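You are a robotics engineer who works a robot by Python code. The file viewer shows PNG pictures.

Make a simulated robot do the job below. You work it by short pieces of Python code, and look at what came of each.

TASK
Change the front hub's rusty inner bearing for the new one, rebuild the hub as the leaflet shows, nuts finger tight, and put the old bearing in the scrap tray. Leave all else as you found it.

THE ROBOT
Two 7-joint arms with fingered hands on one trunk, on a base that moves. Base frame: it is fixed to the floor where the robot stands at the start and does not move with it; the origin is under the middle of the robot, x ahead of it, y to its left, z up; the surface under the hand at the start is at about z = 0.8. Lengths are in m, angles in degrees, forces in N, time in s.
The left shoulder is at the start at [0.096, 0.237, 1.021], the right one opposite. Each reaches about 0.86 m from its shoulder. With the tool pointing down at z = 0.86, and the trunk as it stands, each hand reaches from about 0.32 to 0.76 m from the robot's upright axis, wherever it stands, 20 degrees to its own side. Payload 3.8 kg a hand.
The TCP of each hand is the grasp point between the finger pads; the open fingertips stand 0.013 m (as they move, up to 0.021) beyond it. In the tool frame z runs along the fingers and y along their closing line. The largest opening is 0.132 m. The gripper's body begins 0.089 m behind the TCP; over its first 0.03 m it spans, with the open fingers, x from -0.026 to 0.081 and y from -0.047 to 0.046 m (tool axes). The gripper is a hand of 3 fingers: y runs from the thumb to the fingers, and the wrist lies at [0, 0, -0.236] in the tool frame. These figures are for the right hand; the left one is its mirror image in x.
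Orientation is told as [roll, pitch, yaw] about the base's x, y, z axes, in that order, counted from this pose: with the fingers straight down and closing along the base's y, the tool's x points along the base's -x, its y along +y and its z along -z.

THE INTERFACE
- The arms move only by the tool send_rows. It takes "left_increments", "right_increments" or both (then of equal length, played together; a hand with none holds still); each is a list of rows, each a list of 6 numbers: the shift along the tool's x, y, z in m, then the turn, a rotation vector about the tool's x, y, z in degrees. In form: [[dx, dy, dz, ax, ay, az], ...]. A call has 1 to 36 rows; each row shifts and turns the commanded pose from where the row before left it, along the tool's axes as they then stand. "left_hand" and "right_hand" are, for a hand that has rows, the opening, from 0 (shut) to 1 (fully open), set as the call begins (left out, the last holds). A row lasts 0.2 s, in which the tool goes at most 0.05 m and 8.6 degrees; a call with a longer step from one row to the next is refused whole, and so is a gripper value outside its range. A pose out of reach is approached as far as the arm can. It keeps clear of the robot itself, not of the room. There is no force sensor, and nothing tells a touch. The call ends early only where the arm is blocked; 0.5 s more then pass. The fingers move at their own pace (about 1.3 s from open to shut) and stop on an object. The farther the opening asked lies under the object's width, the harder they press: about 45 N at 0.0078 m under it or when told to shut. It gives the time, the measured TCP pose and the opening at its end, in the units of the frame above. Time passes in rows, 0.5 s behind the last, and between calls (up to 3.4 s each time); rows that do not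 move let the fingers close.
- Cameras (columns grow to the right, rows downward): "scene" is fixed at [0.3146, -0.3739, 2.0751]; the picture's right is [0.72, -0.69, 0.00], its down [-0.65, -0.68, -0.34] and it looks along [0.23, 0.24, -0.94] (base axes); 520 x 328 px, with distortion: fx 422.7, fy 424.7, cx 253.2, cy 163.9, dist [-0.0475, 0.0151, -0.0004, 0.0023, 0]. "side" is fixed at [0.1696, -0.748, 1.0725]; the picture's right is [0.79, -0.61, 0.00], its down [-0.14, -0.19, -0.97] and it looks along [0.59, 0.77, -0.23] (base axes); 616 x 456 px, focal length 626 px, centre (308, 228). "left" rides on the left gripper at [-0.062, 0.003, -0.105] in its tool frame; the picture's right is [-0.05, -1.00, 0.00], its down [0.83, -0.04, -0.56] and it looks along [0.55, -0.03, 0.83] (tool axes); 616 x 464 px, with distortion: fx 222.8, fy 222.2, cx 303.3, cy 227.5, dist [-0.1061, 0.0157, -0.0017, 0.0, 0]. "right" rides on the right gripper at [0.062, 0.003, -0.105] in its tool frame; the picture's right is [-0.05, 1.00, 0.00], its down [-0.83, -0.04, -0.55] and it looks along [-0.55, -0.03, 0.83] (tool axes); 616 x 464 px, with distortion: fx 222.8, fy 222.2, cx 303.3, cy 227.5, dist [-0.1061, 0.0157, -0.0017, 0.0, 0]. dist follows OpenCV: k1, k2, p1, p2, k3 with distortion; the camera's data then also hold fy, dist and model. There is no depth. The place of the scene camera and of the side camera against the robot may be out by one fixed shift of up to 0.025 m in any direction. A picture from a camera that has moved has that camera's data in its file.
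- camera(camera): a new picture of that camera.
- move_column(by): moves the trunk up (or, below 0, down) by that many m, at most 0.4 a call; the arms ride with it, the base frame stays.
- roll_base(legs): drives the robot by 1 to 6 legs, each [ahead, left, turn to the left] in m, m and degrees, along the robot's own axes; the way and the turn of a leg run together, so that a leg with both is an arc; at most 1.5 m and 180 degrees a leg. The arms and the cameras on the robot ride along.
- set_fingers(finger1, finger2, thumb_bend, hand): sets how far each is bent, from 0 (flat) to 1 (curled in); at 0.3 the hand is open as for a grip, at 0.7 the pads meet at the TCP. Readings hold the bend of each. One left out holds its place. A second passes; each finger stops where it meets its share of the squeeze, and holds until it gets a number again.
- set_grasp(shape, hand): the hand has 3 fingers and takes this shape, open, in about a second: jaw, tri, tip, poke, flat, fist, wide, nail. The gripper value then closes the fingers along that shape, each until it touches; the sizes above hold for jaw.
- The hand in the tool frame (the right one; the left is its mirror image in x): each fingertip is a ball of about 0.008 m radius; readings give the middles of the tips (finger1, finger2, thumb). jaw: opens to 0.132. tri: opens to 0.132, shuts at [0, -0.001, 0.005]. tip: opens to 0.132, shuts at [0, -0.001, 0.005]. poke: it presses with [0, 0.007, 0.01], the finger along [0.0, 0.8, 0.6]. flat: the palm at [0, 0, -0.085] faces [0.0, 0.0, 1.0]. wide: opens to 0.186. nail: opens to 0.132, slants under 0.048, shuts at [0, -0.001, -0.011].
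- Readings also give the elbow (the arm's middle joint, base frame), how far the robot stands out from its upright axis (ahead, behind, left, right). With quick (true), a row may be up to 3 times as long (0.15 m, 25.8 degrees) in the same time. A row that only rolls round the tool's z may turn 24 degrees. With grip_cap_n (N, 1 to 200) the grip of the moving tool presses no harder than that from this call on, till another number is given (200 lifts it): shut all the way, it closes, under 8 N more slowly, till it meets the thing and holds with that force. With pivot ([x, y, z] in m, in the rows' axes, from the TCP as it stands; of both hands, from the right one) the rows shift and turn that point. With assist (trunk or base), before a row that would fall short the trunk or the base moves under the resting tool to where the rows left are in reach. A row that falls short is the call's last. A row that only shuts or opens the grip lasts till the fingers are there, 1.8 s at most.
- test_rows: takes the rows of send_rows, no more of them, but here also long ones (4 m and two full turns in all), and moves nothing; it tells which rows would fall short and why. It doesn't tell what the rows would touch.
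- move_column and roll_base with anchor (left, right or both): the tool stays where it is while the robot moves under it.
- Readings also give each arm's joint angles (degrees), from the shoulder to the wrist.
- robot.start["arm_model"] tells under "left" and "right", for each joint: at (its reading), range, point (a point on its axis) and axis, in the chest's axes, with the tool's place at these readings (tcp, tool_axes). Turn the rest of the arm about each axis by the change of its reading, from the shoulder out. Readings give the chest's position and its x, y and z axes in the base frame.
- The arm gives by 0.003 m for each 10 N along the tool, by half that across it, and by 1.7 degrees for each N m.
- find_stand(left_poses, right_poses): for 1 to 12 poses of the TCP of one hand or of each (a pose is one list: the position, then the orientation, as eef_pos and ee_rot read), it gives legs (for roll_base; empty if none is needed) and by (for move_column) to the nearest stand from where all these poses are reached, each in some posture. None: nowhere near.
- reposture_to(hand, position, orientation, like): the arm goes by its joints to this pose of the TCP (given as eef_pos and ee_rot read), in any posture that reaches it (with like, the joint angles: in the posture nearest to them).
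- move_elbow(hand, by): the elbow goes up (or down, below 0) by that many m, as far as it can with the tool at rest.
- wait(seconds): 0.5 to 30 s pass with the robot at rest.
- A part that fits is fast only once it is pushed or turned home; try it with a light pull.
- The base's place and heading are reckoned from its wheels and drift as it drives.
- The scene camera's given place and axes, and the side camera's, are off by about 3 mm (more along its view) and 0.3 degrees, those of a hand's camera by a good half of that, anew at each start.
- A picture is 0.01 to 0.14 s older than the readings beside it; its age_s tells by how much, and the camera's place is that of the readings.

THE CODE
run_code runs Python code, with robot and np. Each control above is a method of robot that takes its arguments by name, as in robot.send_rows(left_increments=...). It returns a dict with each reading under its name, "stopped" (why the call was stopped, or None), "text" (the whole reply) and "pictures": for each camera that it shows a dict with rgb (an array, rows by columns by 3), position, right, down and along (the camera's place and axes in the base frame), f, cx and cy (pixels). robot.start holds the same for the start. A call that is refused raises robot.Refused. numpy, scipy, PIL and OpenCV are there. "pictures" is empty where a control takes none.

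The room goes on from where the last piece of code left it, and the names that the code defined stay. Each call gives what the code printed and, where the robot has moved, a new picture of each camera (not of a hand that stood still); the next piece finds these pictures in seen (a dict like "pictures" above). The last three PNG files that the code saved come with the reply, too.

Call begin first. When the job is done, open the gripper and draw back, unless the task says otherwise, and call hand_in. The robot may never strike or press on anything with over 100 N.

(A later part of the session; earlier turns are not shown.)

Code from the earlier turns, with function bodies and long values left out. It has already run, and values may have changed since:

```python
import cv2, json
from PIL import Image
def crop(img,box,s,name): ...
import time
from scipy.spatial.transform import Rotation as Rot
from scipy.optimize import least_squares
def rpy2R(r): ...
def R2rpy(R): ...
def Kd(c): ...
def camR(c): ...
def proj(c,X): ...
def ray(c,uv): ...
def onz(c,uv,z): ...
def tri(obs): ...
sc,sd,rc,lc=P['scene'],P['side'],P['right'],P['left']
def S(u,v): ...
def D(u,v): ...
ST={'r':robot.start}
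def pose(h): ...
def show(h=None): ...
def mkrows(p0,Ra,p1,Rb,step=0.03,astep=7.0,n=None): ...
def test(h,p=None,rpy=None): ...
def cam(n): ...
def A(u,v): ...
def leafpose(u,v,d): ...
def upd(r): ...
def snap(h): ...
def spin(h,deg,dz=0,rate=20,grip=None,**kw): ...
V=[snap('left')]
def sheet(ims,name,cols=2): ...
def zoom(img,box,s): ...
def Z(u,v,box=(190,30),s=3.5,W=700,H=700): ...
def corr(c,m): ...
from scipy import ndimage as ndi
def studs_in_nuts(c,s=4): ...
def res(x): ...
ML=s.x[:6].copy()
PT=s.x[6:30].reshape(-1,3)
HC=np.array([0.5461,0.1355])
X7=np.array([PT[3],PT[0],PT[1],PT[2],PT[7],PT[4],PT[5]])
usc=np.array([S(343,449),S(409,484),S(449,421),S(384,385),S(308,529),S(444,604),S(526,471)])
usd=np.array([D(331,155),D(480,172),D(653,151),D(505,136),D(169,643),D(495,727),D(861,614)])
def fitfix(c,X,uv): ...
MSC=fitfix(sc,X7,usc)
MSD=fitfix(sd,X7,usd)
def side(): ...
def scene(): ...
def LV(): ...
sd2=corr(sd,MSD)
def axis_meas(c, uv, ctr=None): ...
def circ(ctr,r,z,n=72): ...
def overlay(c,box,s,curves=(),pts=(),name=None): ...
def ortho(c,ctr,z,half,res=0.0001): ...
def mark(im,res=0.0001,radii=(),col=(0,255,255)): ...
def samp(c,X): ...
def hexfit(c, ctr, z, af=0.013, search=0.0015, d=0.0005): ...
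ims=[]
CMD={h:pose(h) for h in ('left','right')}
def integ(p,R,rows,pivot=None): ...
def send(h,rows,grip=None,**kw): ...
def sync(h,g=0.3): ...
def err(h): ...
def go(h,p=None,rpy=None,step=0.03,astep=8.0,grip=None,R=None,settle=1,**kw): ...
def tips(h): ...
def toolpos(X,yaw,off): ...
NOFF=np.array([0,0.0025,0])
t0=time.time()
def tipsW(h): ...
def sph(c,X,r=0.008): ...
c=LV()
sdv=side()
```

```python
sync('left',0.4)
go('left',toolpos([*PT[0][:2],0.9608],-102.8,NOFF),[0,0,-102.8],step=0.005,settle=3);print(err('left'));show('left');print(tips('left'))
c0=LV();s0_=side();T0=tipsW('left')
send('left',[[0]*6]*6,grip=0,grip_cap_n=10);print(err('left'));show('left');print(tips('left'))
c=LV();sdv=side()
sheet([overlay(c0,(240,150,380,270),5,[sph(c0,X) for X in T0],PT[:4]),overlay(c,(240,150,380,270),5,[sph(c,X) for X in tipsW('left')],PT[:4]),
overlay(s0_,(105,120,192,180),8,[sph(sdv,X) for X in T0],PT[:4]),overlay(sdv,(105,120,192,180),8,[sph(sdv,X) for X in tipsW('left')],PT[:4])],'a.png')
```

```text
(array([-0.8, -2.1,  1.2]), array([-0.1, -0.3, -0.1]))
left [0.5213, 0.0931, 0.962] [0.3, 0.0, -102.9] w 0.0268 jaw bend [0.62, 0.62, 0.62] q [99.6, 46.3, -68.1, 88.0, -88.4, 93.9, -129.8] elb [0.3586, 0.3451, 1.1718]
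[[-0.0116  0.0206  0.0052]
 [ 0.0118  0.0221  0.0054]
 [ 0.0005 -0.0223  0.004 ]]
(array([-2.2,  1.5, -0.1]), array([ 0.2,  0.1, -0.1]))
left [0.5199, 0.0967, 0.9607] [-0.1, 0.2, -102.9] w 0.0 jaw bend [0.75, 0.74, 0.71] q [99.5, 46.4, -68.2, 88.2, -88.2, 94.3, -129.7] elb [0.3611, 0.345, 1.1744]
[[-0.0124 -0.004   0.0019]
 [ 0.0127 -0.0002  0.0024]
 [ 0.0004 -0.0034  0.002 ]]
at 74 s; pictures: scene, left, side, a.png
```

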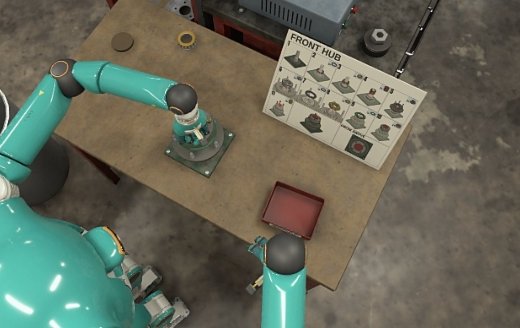

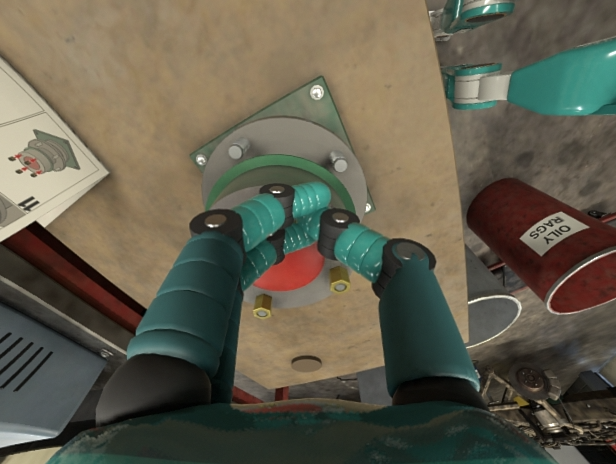

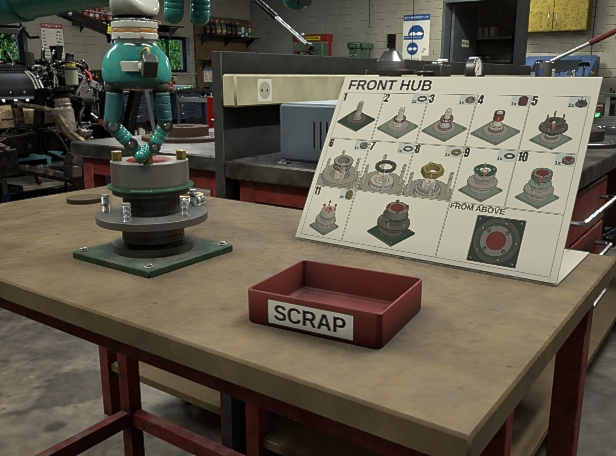

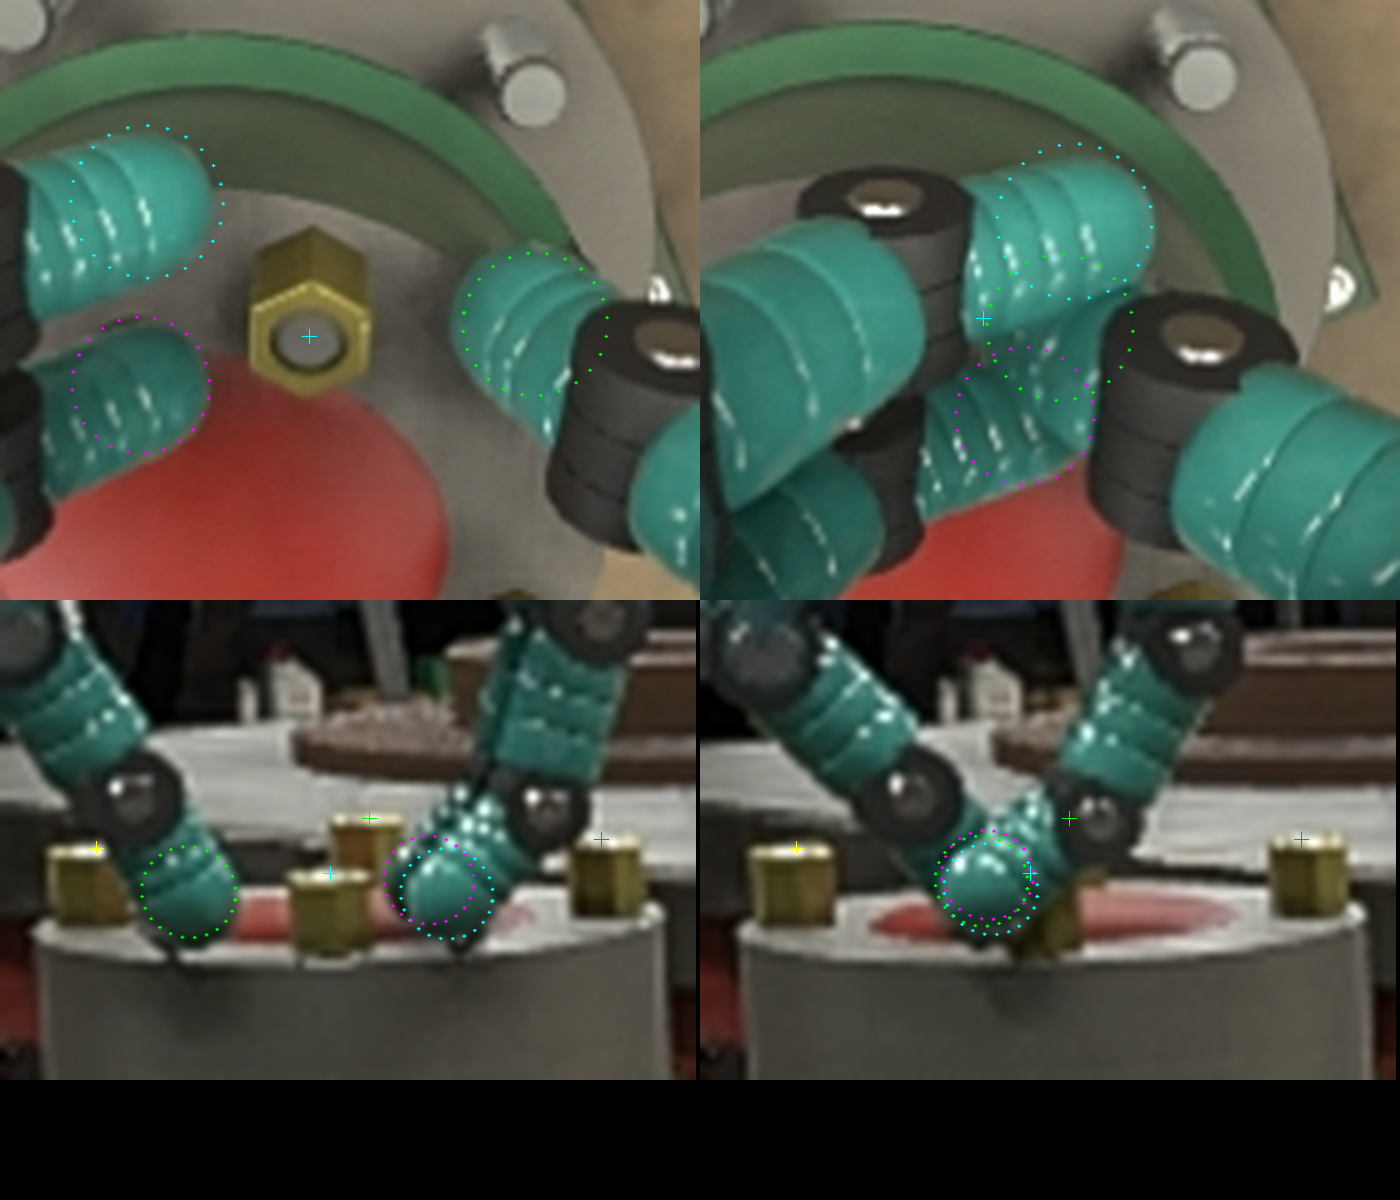

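```python
send('left',[[0]*6]*4,grip=0.2);print(err('left'),tips('left').tolist())
go('left',toolpos([*PT[0][:2],0.9598],-102.8,NOFF),step=0.005,settle=2)
ims=[];im2=[]
for g in (0.11,0.075,0.05,0.025):
    send('left',[[0]*6]*4,grip=g);print(g,err('left'),tips('left').tolist(),ST['r']['left_grip_width'],ST['r']['left_bend'])
    c=LV();sdv=side();ims.append(overlay(c,(250,160,370,260),5,[],PT[:4]));im2.append(overlay(sdv,(115,125,180,175),9,[],PT[:4]))
sheet(ims,'a.png');sheet(im2,'b.png')
```

```text
(array([-1.3, -0.4,  2.2]), array([ 0.2, -0.4, -0. ])) [[-0.0124, 0.0283, 0.0072], [0.0122, 0.0243, 0.0064], [0.0, -0.0229, 0.0049]]
0.11 (array([ 0.7, -1.1,  1.3]), array([ 0.1, -0.3, -0.2])) [[-0.012, 0.0157, 0.0064], [0.0122, 0.0154, 0.0053], [0.0001, -0.0159, 0.0042]] 0.0146 [0.65, 0.66, 0.66]
0.075 (array([ 0.6, -1.2,  1.2]), array([ 0.2, -0.2, -0.2])) [[-0.0123, 0.0124, 0.0044], [0.0121, 0.0129, 0.0051], [-0.0002, -0.0139, 0.0041]] 0.0097 [0.67, 0.67, 0.67]
0.05 (array([ 1.4, -0.4,  0.1]), array([-0. , -0.1, -0.2])) [[-0.0119, 0.0106, 0.0041], [0.0117, 0.01, 0.0052], [-0.0005, -0.012, 0.0037]] 0.006 [0.68, 0.69, 0.68]
0.025 (array([ 1.5, -0.3,  0. ]), array([-0. , -0.1, -0.2])) [[-0.0116, 0.0091, 0.0061], [0.012, 0.0089, 0.005], [0.0006, -0.0106, 0.004]] 0.0025 [0.69, 0.7, 0.7]
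at 83 s; pictures: scene, left, side, a.png, b.png
```

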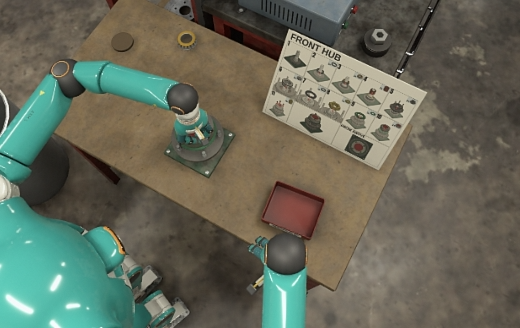

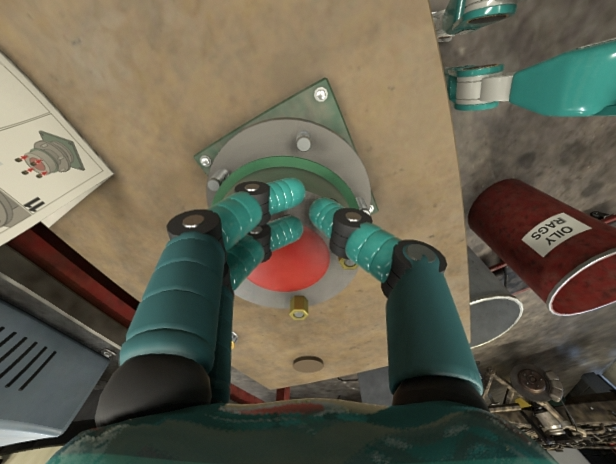

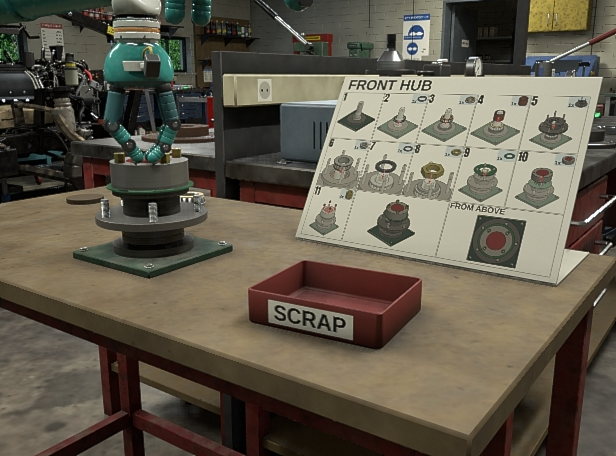

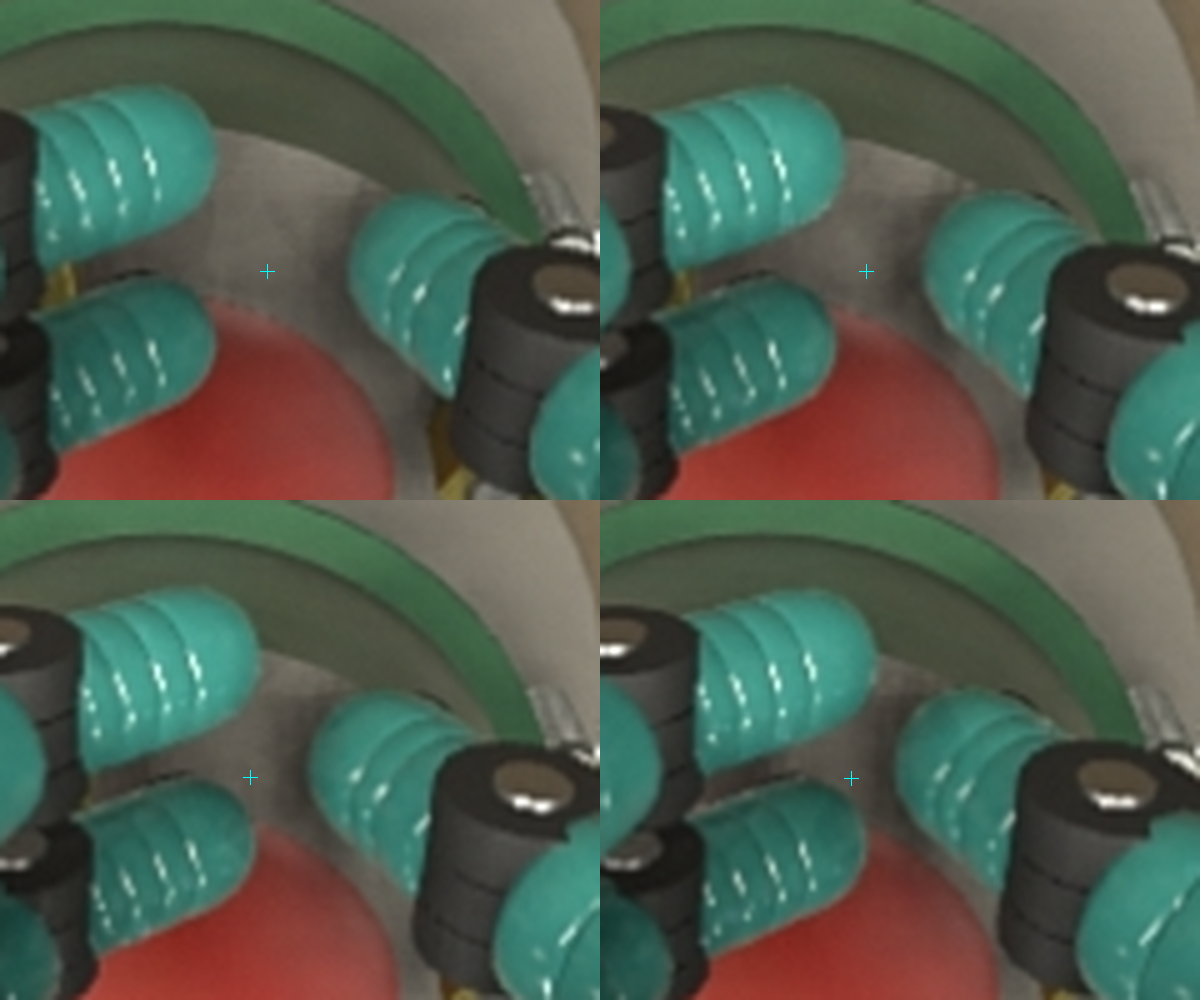

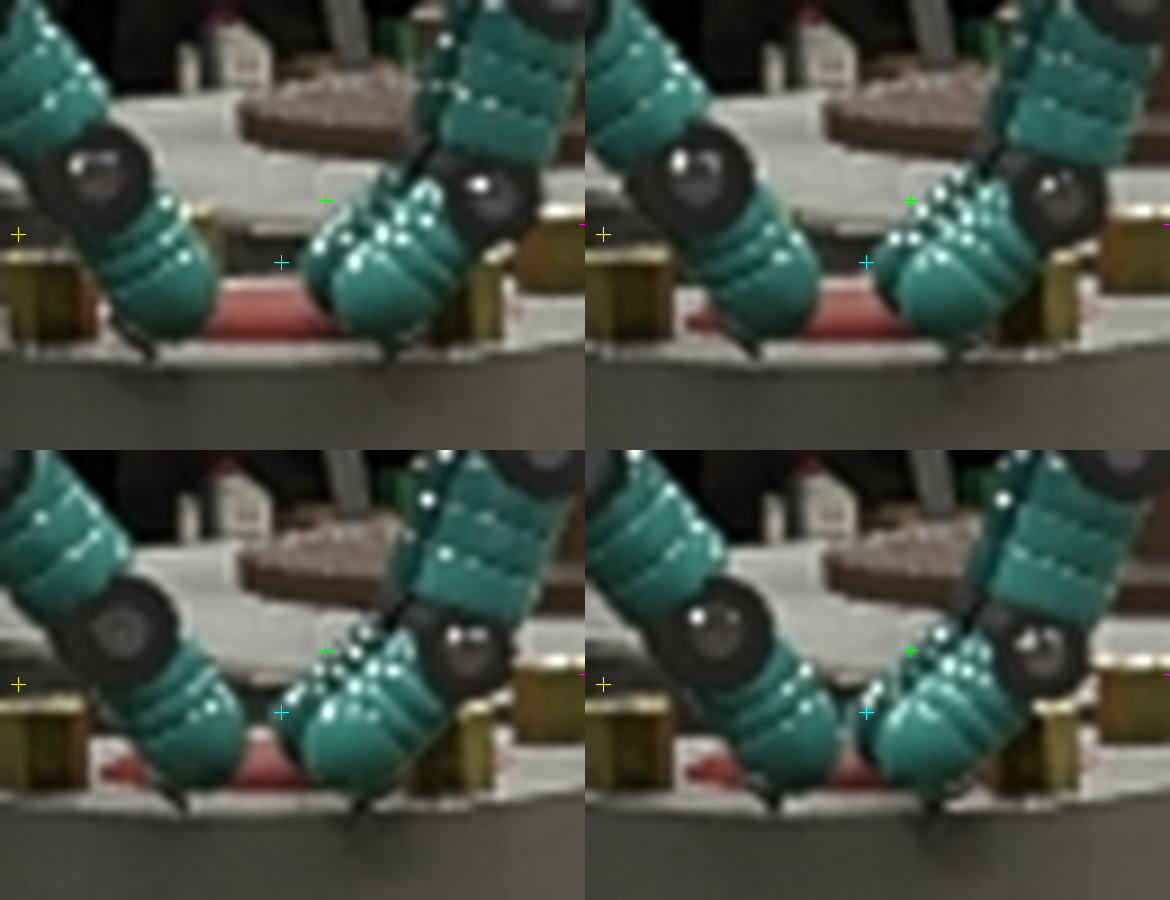

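```python
p,R=CMD['left']
go('left',p+[0,0,0.035],step=0.008,settle=2);print(err('left'))
send('left',[[0]*6]*3,grip=0.2)
go('left',[HC[0],HC[1],1.0],settle=3,grip=0.8);print(err('left'))
RS=0.04625
def studxy(a): 
    a=np.radians(a+90*np.arange(4));return HC+RS*np.c_[np.cos(a),np.sin(a)]
def hubangle(c,z=0.96):
    d=studs_in_nuts(c);X=onz(c,d[:,:2],z)[:,:2]-HC;r=np.linalg.norm(X,axis=1);k=(abs(r-RS)<0.003)&(d[:,2]>3)
    return np.degrees(np.arctan2(X[k,1],X[k,0])).round(1),r[k].round(4)
c=LV();print(hubangle(c))
Image.fromarray(mark(ortho(c,HC,0.96,0.07,0.00014),0.00014,(RS,))).save('a.png')
```

```text
(array([ 1.5, -0.8,  0.5]), array([-0. , -0.1, -0.1]))
(array([ 0.6, -1.2, -0.5]), array([-0. , -0.1, -0.1]))
(array([ -86.8, -177.1,    6. ,   95.4]), array([0.0453, 0.0473, 0.0455, 0.0476]))
at 91 s; pictures: scene, left, side, a.png
```

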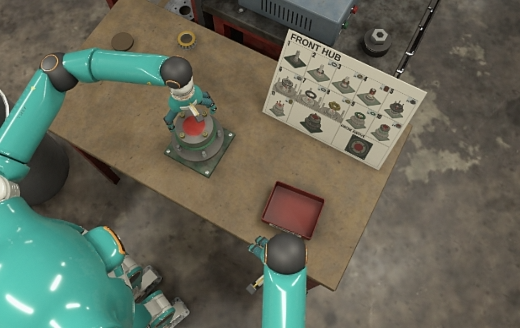

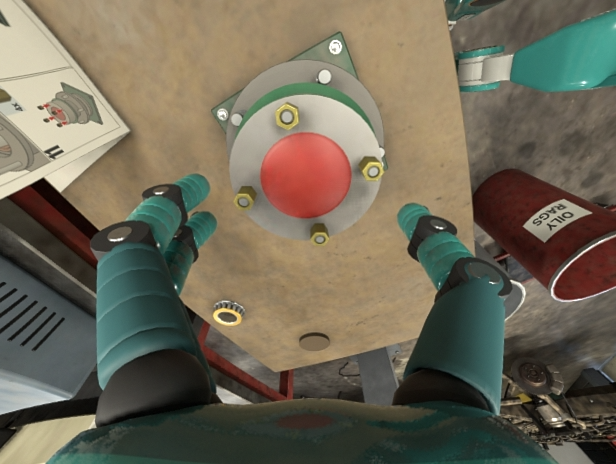

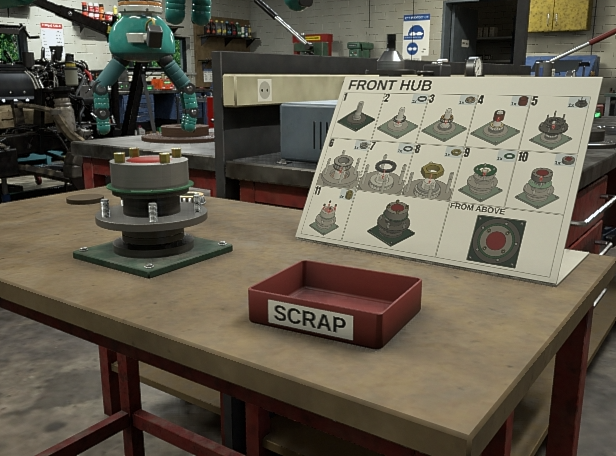

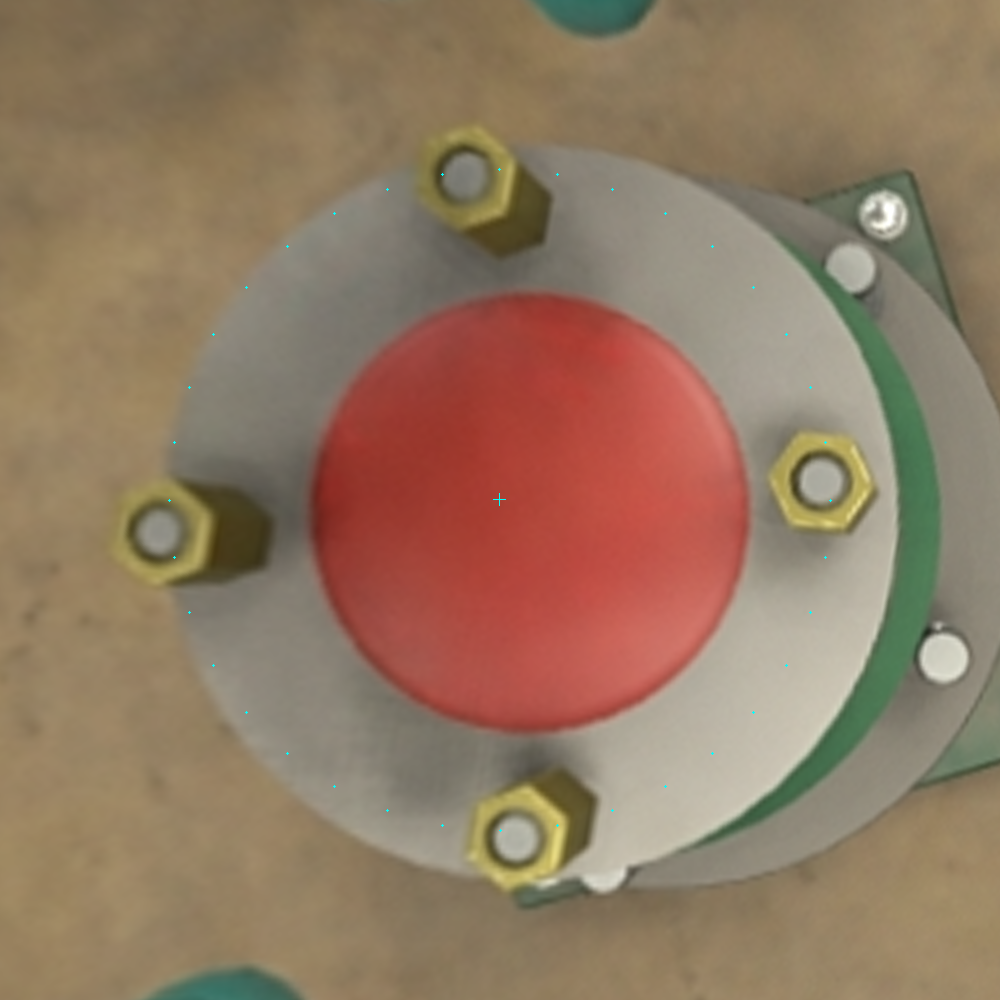

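```python
SN=list(V)+[]
_snap=snap
def snap(h):
    c=_snap(h);SN.append({k:v for k,v in c.items() if k!='rgb'});return c
def mount(h='left'):
    L=[v for v in SN if v['hand']==h]
    t=np.mean([v['tR'].T@(v['position']-v['tp']) for v in L],0)
    Rm=Rot.from_matrix([camR(v)@v['tR'] for v in L]).mean().as_matrix()
    sdv=np.std([np.degrees(Rot.from_matrix(camR(v)@v['tR']@Rm.T).as_rotvec()) for v in L],0)
    return t,Rm,sdv,len(L)
print(mount())
def toolcam(c):
    d=dict(c);d['position']=np.array([-0.062,0.003,-0.105])*0+MT[0];d['right'],d['down'],d['along']=MT[1];return corr(d,ML)
MT=mount()
def cmdcam(c,h='left'):
    t=toolcam(c);p,R=CMD[h];d=dict(t);d['position']=p+R@t['position']
    for k in('right','down','along'): d[k]=R@t[k]
    return d
for j,xy in enumerate(studxy(4.4)): print(xy,hexfit(c,xy+[-0.0008,0.0012],0.9603))
xy=studxy(4.4)[3];yaw=57+90-240
go('left',toolpos([*xy,0.985],yaw,NOFF),[0,0,yaw],grip=0.2,settle=3);print(err('left'))
go('left',toolpos([*xy,0.9612],yaw,NOFF),step=0.005,settle=4);print(err('left'),tips('left').tolist())
c=LV();tc=toolcam(c);sdv=side()
print(hexfit(tc,[0,0.0025],0.001))
sheet([overlay(tc,(250,160,370,260),6,[sph(tc,X) for X in tips('left')],[np.array([0,0.0025,0.001])]),overlay(sdv,(115,115,195,180),9,[],[])],'a.png')
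```

```text
(array([-0.0617,  0.0036, -0.1037]), array([[-0.052 , -0.9986, -0.0001],
       [ 0.8305, -0.0432, -0.5554],
       [ 0.5546, -0.0289,  0.8316]]), array([0.0502, 0.0782, 0.0706]), 10)
[0.5922 0.139 ] (array([0.5912, 0.1401]), np.float64(18.7), np.float64(6.0))
[0.5426 0.1816] (array([0.5414, 0.1824]), np.float64(18.8), np.float64(5.9))
[0.5   0.132] (array([0.4989, 0.1329]), np.float64(17.1), np.float64(8.2))
[0.5496 0.0894] (array([0.5487, 0.0905]), np.float64(56.6), np.float64(8.2))
(array([ 2.2, -0.3, -2.3]), array([ 0.1,  0.1, -0.1]))
(array([-0.1, -1.3, -0.3]), array([ 0.1,  0.2, -0.1])) [[-0.0119, 0.0212, 0.0049], [0.0122, 0.021, 0.0051], [-0.0002, -0.0223, 0.004]]
(array([0.0013, 0.0025]), np.float64(32.4), np.float64(8.5))
at 95 s; pictures: scene, left, side, a.png
```

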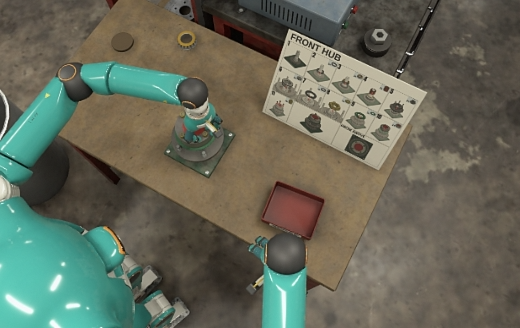

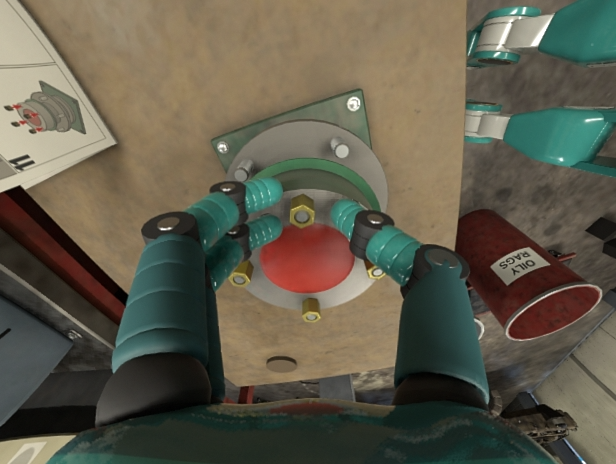

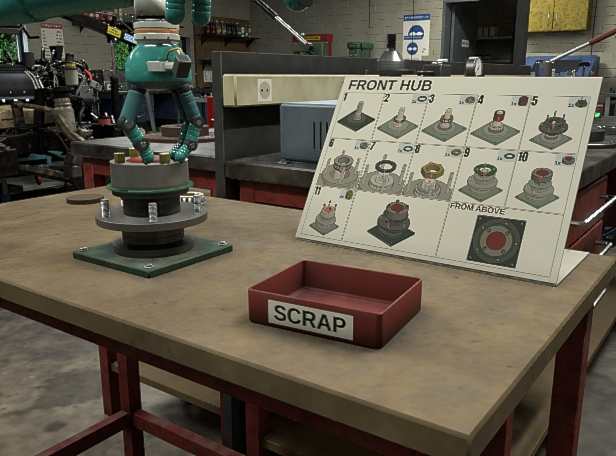

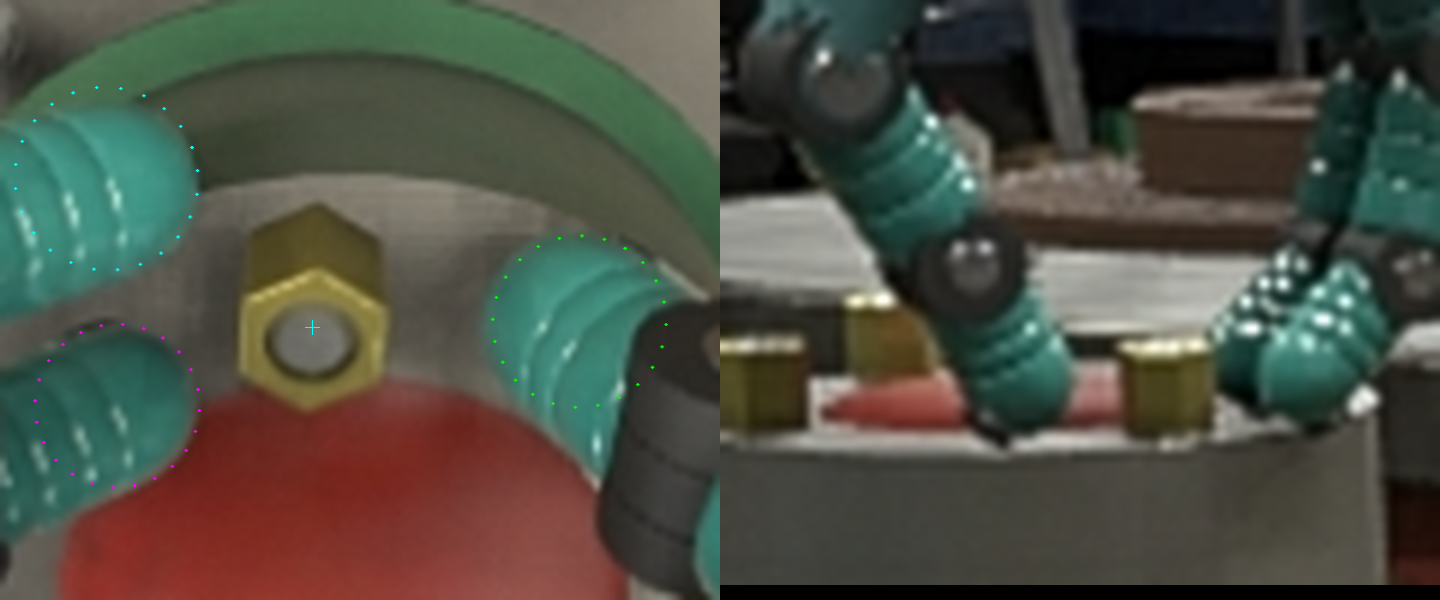

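```python
send('left',[[0,0,-0.0007,0,0,0]])
ims=[];im2=[]
for g in (0.11,0.075,0.05,0.025):
    send('left',[[0]*6]*4,grip=g);print(g,err('left'),tips('left').tolist(),ST['r']['left_grip_width'],ST['r']['left_bend'])
    c=LV();tc=toolcam(c);sdv=side();ims.append(overlay(tc,(250,160,370,260),5,[],[np.array([0,0.0025,0.0])]));im2.append(overlay(sdv,(130,125,195,175),9,[],[]))
sheet(ims,'a.png');sheet(im2,'b.png')
```

```text
0.11 (array([ 0.3, -1.5, -0. ]), array([ 0.1,  0.1, -0.1])) [[-0.0125, 0.0147, 0.0053], [0.0126, 0.0146, 0.0054], [0.0008, -0.0167, 0.0045]] 0.0134 [0.66, 0.66, 0.66]
0.075 (array([-0.1, -0.9, -1.3]), array([ 0.1,  0.1, -0.1])) [[-0.0118, 0.0096, 0.0041], [0.0122, 0.0098, 0.0042], [-0.0002, -0.011, 0.0024]] 0.0085 [0.7, 0.69, 0.68]
0.05 (array([ 0.4, -1.1, -0.8]), array([ 0.1,  0.1, -0.1])) [[-0.0116, 0.0093, 0.0048], [0.0122, 0.01, 0.0057], [-0.0002, -0.011, 0.0024]] 0.0066 [0.69, 0.69, 0.68]
0.025 (array([-0.1, -1.2, -0.8]), array([ 0.1,  0.1, -0.1])) [[-0.0116, 0.0066, 0.0041], [0.0122, 0.01, 0.0057], [0.0, -0.0099, 0.0037]] 0.0056 [0.71, 0.69, 0.68]
at 105 s; pictures: scene, left, side, a.png, b.png
```

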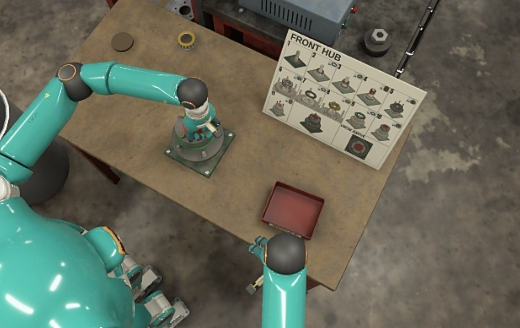

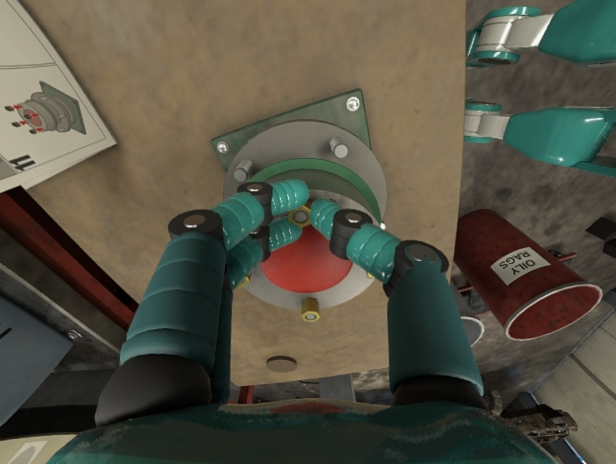

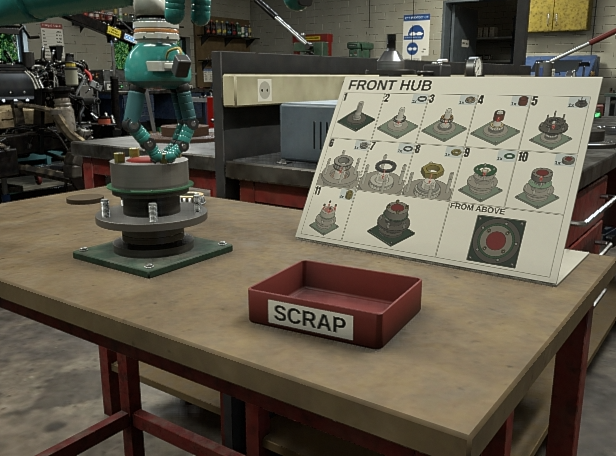

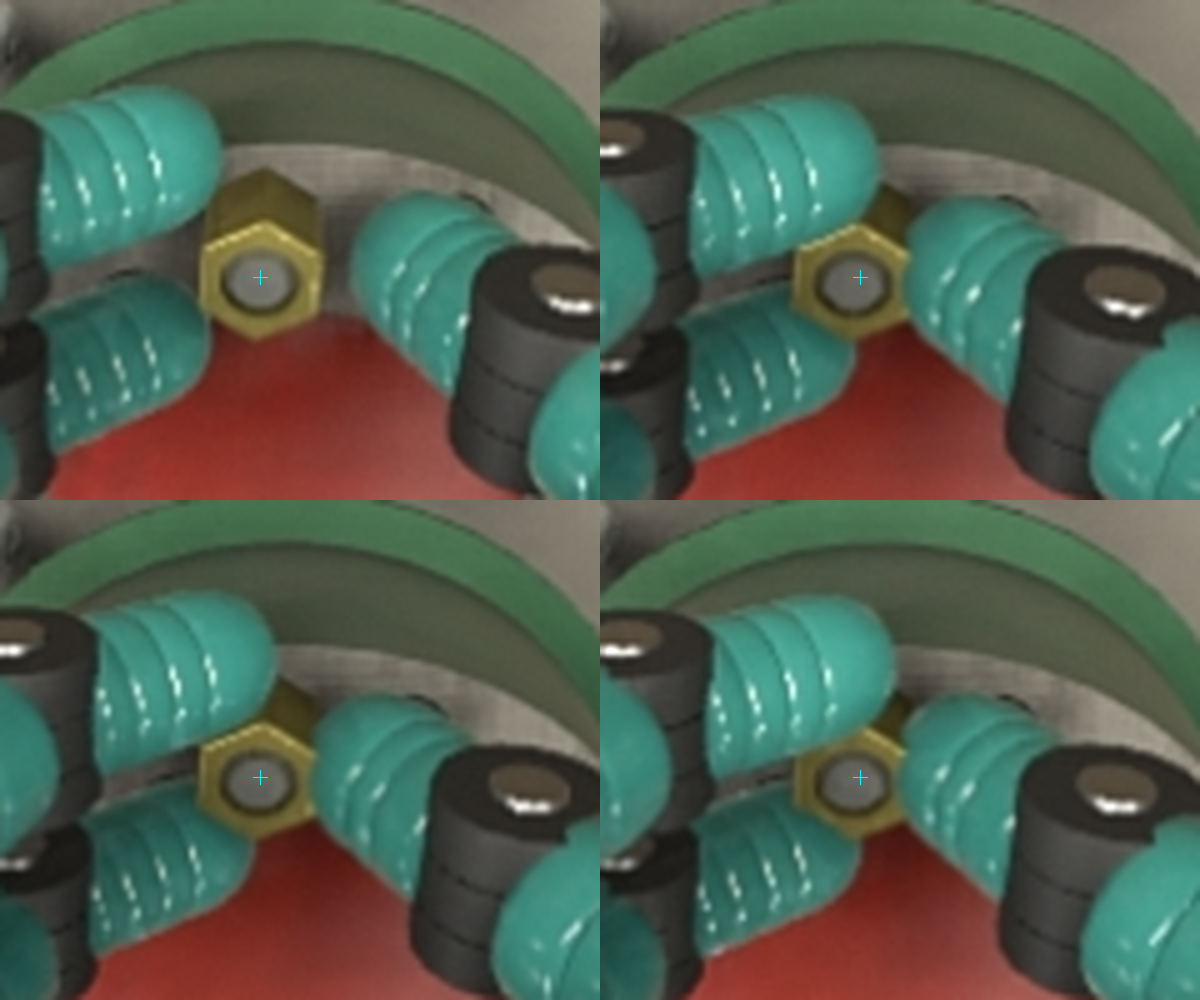

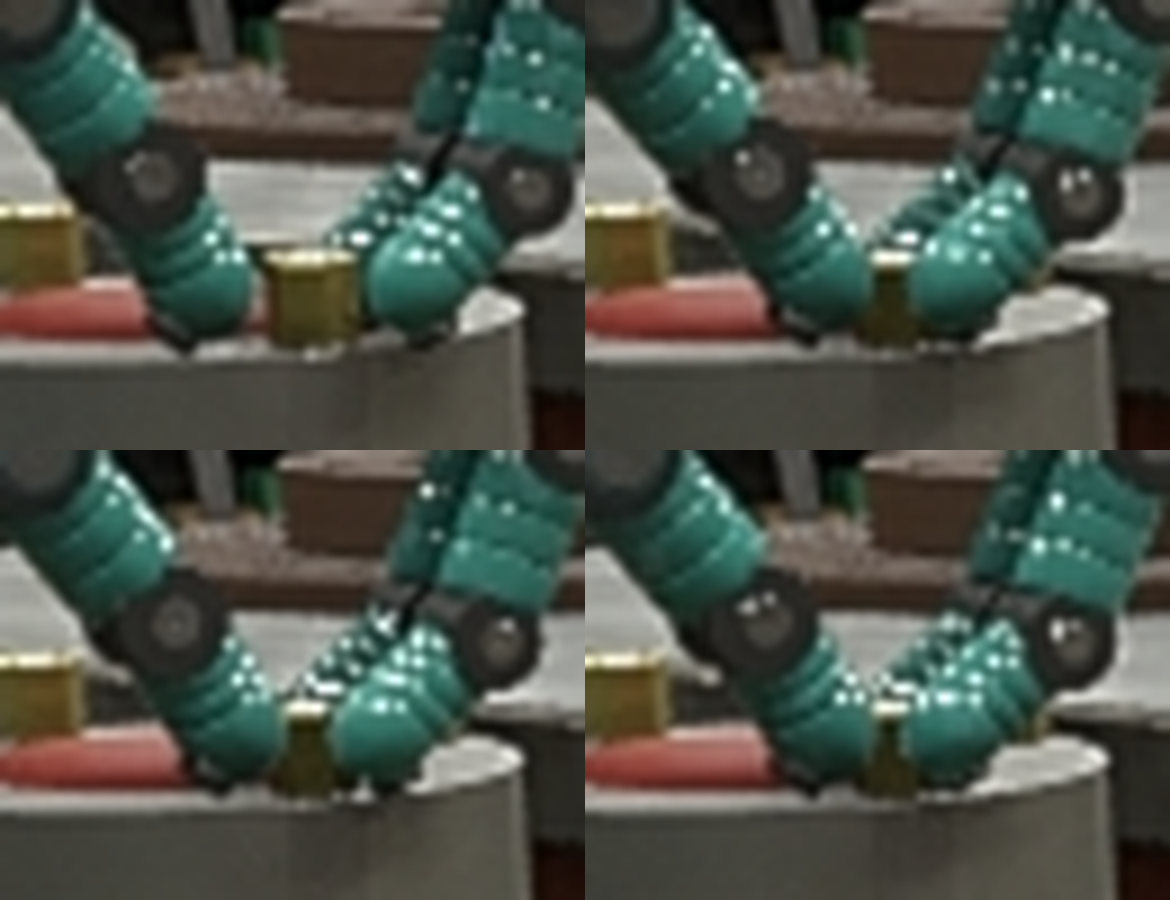

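```python
send('left',[[0.0005,0,0,0,0,0]]+[[0]*6]*2,grip=0.05);print(tips('left').tolist(),ST['r']['left_grip_width'])
PV=[0.0,0.003,0.0]
def turn(deg,dz=0,rate=8,pv=None,h='left',settle=1,**kw):
    # deg>0: anticlockwise from above; dz>0: up
    n=max(1,int(np.ceil(abs(deg)/rate)))
    return send(h,[[0,0,-dz/n,0,0,-deg/n]]*n+[[0]*6]*settle,pivot=list(PV if pv is None else pv),**kw)
ims=[];im2=[]
def look(z=0.0):
    c=LV();tc=toolcam(c);sdv=side();q=proj(sdv,CMD['left'][0])[0].astype(int)
    ims.append(overlay(tc,(250,165,360,265),4,[],[np.array([0,0.003,z])]));im2.append(overlay(sdv,(q[0]-27,q[1]-28,q[0]+28,q[1]+22),8,[],[]))
    print(round(R2rpy(CMD['left'][1])[2],1),err('left'),tips('left').tolist(),ST['r']['left_grip_width']);return c
def flush(cols=3):
    global ims,im2
    sheet(ims,'a.png',cols);sheet(im2,'b.png',cols);ims=[];im2=[]
look()
turn(16);look()
turn(30);look()
flush()
```

```text
[[-0.0123, 0.0086, 0.005], [0.0123, 0.0117, 0.0051], [-0.0001, -0.0125, 0.0041]] 0.0072
-93.0 (array([-0.2, -2.9, -1.3]), array([ 0.1,  0.1, -0.1])) [[-0.0123, 0.0086, 0.005], [0.0123, 0.0117, 0.0051], [-0.0001, -0.0125, 0.0041]] 0.0072
-77.0 (array([ 0.3, -2. , -1.4]), array([-0. ,  0.1, -0.3])) [[-0.0117, 0.0086, 0.0049], [0.0117, 0.0099, 0.0038], [-0.0002, -0.0117, 0.0032]] 0.0082
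-47.0 (array([-0.3, -0.7, -0.3]), array([ 0.4, -0.1, -0.1])) [[-0.0115, 0.0112, 0.0054], [0.0121, 0.011, 0.0052], [-0.0005, -0.013, 0.0035]] 0.0078
at 109 s; pictures: scene, left, side, a.png, b.png
```

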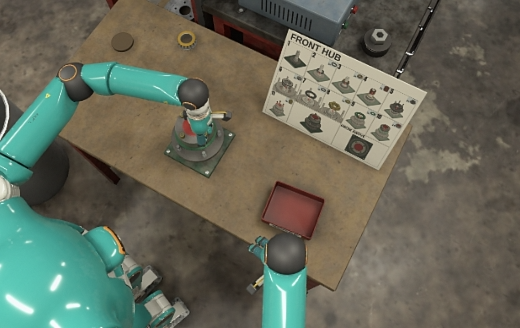

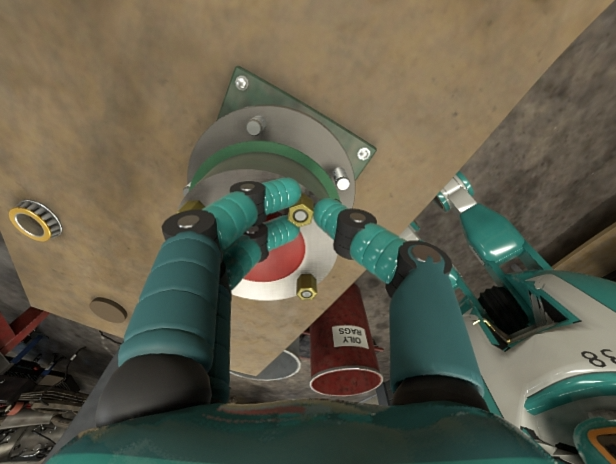

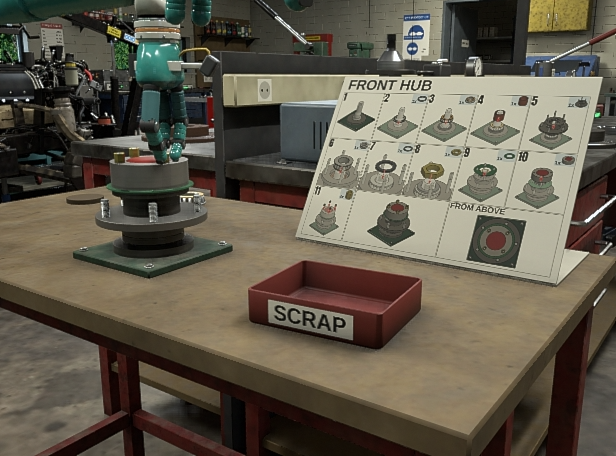

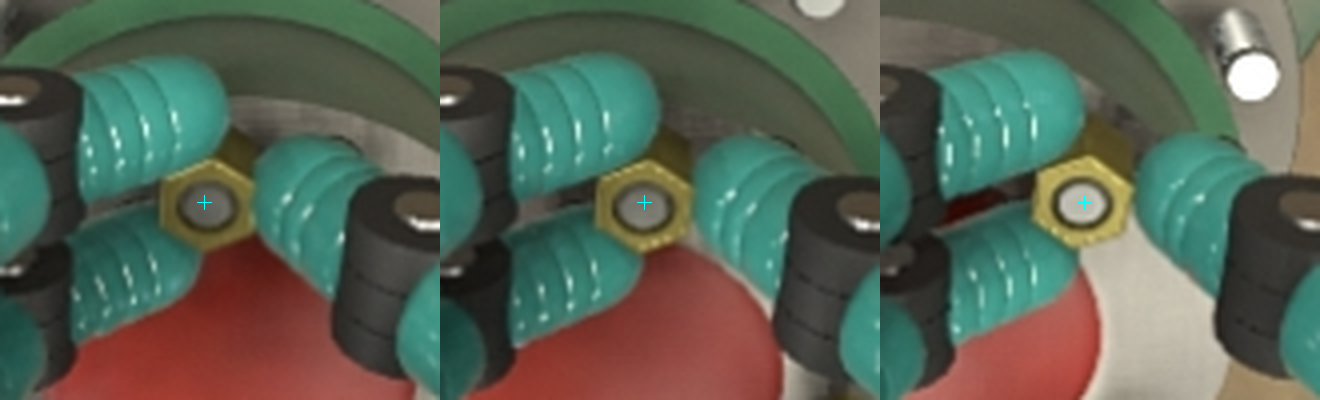

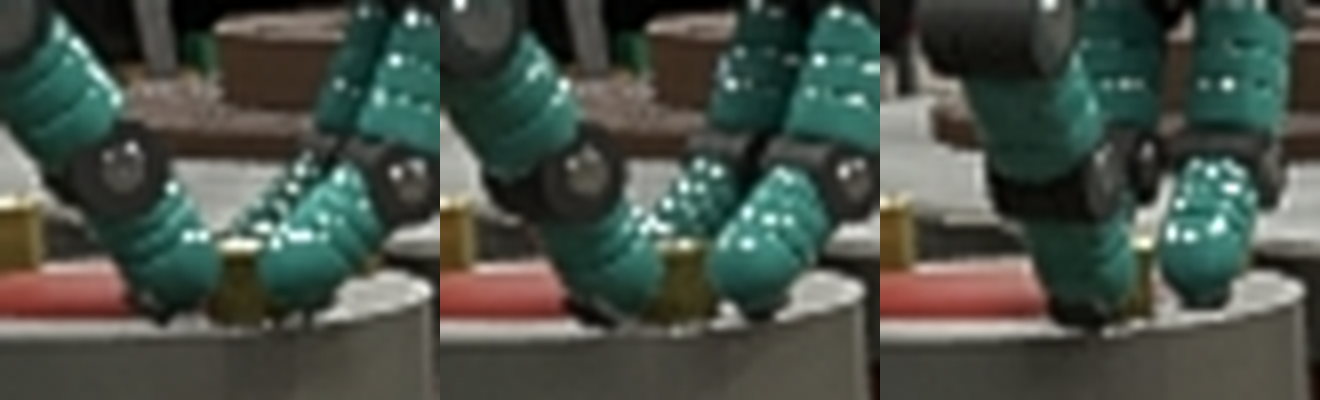

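```python
send('left',[[0]*6]*3,grip=0.025);look()
for i in range(5):
    turn(49,dz=0.0002);c=look()
    print(hexfit(toolcam(c),[0,0.003],-0.001))
flush()
```

```text
-47.0 (array([-0.6, -0.9, -0.1]), array([ 0.3, -0.2, -0. ])) [[-0.0117, 0.0071, 0.0045], [0.0117, 0.0087, 0.0045], [-0.0001, -0.0088, 0.0028]] 0.0032
2.0 (array([ 0.4, -2.9, -1.1]), array([-0. ,  0.2, -0. ])) [[-0.0118, 0.0081, 0.0053], [0.0115, 0.0096, 0.0048], [0.0001, -0.0107, 0.0041]] 0.0032
(array([0.0003, 0.0034]), np.float64(38.9), np.float64(10.7))
51.0 (array([ 0.5, -0.1, -1.1]), array([0.1, 0. , 0.3])) [[-0.0118, 0.0081, 0.0053], [0.0115, 0.0096, 0.0048], [0.0002, -0.01, 0.0032]] 0.0044
(array([-0.0003,  0.0037]), np.float64(39.8), np.float64(11.2))
100.0 (array([ 0.5, -1.2, -1.3]), array([0.2, 0. , 0.1])) [[-0.0125, 0.0063, 0.004], [0.0118, 0.0071, 0.0049], [0.0008, -0.0087, 0.0043]] 0.0001
(array([-0.002 ,  0.0045]), np.float64(2.6), np.float64(8.0))
149.0 (array([-0.4, -0.6, -2. ]), array([ 0.3, -0.1, -0.1])) [[-0.0118, 0.0081, 0.0055], [0.0122, 0.0095, 0.0047], [0.0, -0.0101, 0.0037]] 0.0026
(array([-0.0003,  0.0032]), np.float64(24.0), np.float64(11.1))
-162.0 (array([ 0.3, -0.6, -2.9]), array([-0. , -0.2,  0.2])) [[-0.0118, 0.0081, 0.0055], [0.0117, 0.0082, 0.0059], [-0.0003, -0.009, 0.0039]] 0.0028
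(array([-0.0001,  0.0028]), np.float64(31.1), np.float64(7.4))
at 121 s; pictures: scene, left, side, a.png, b.png
```

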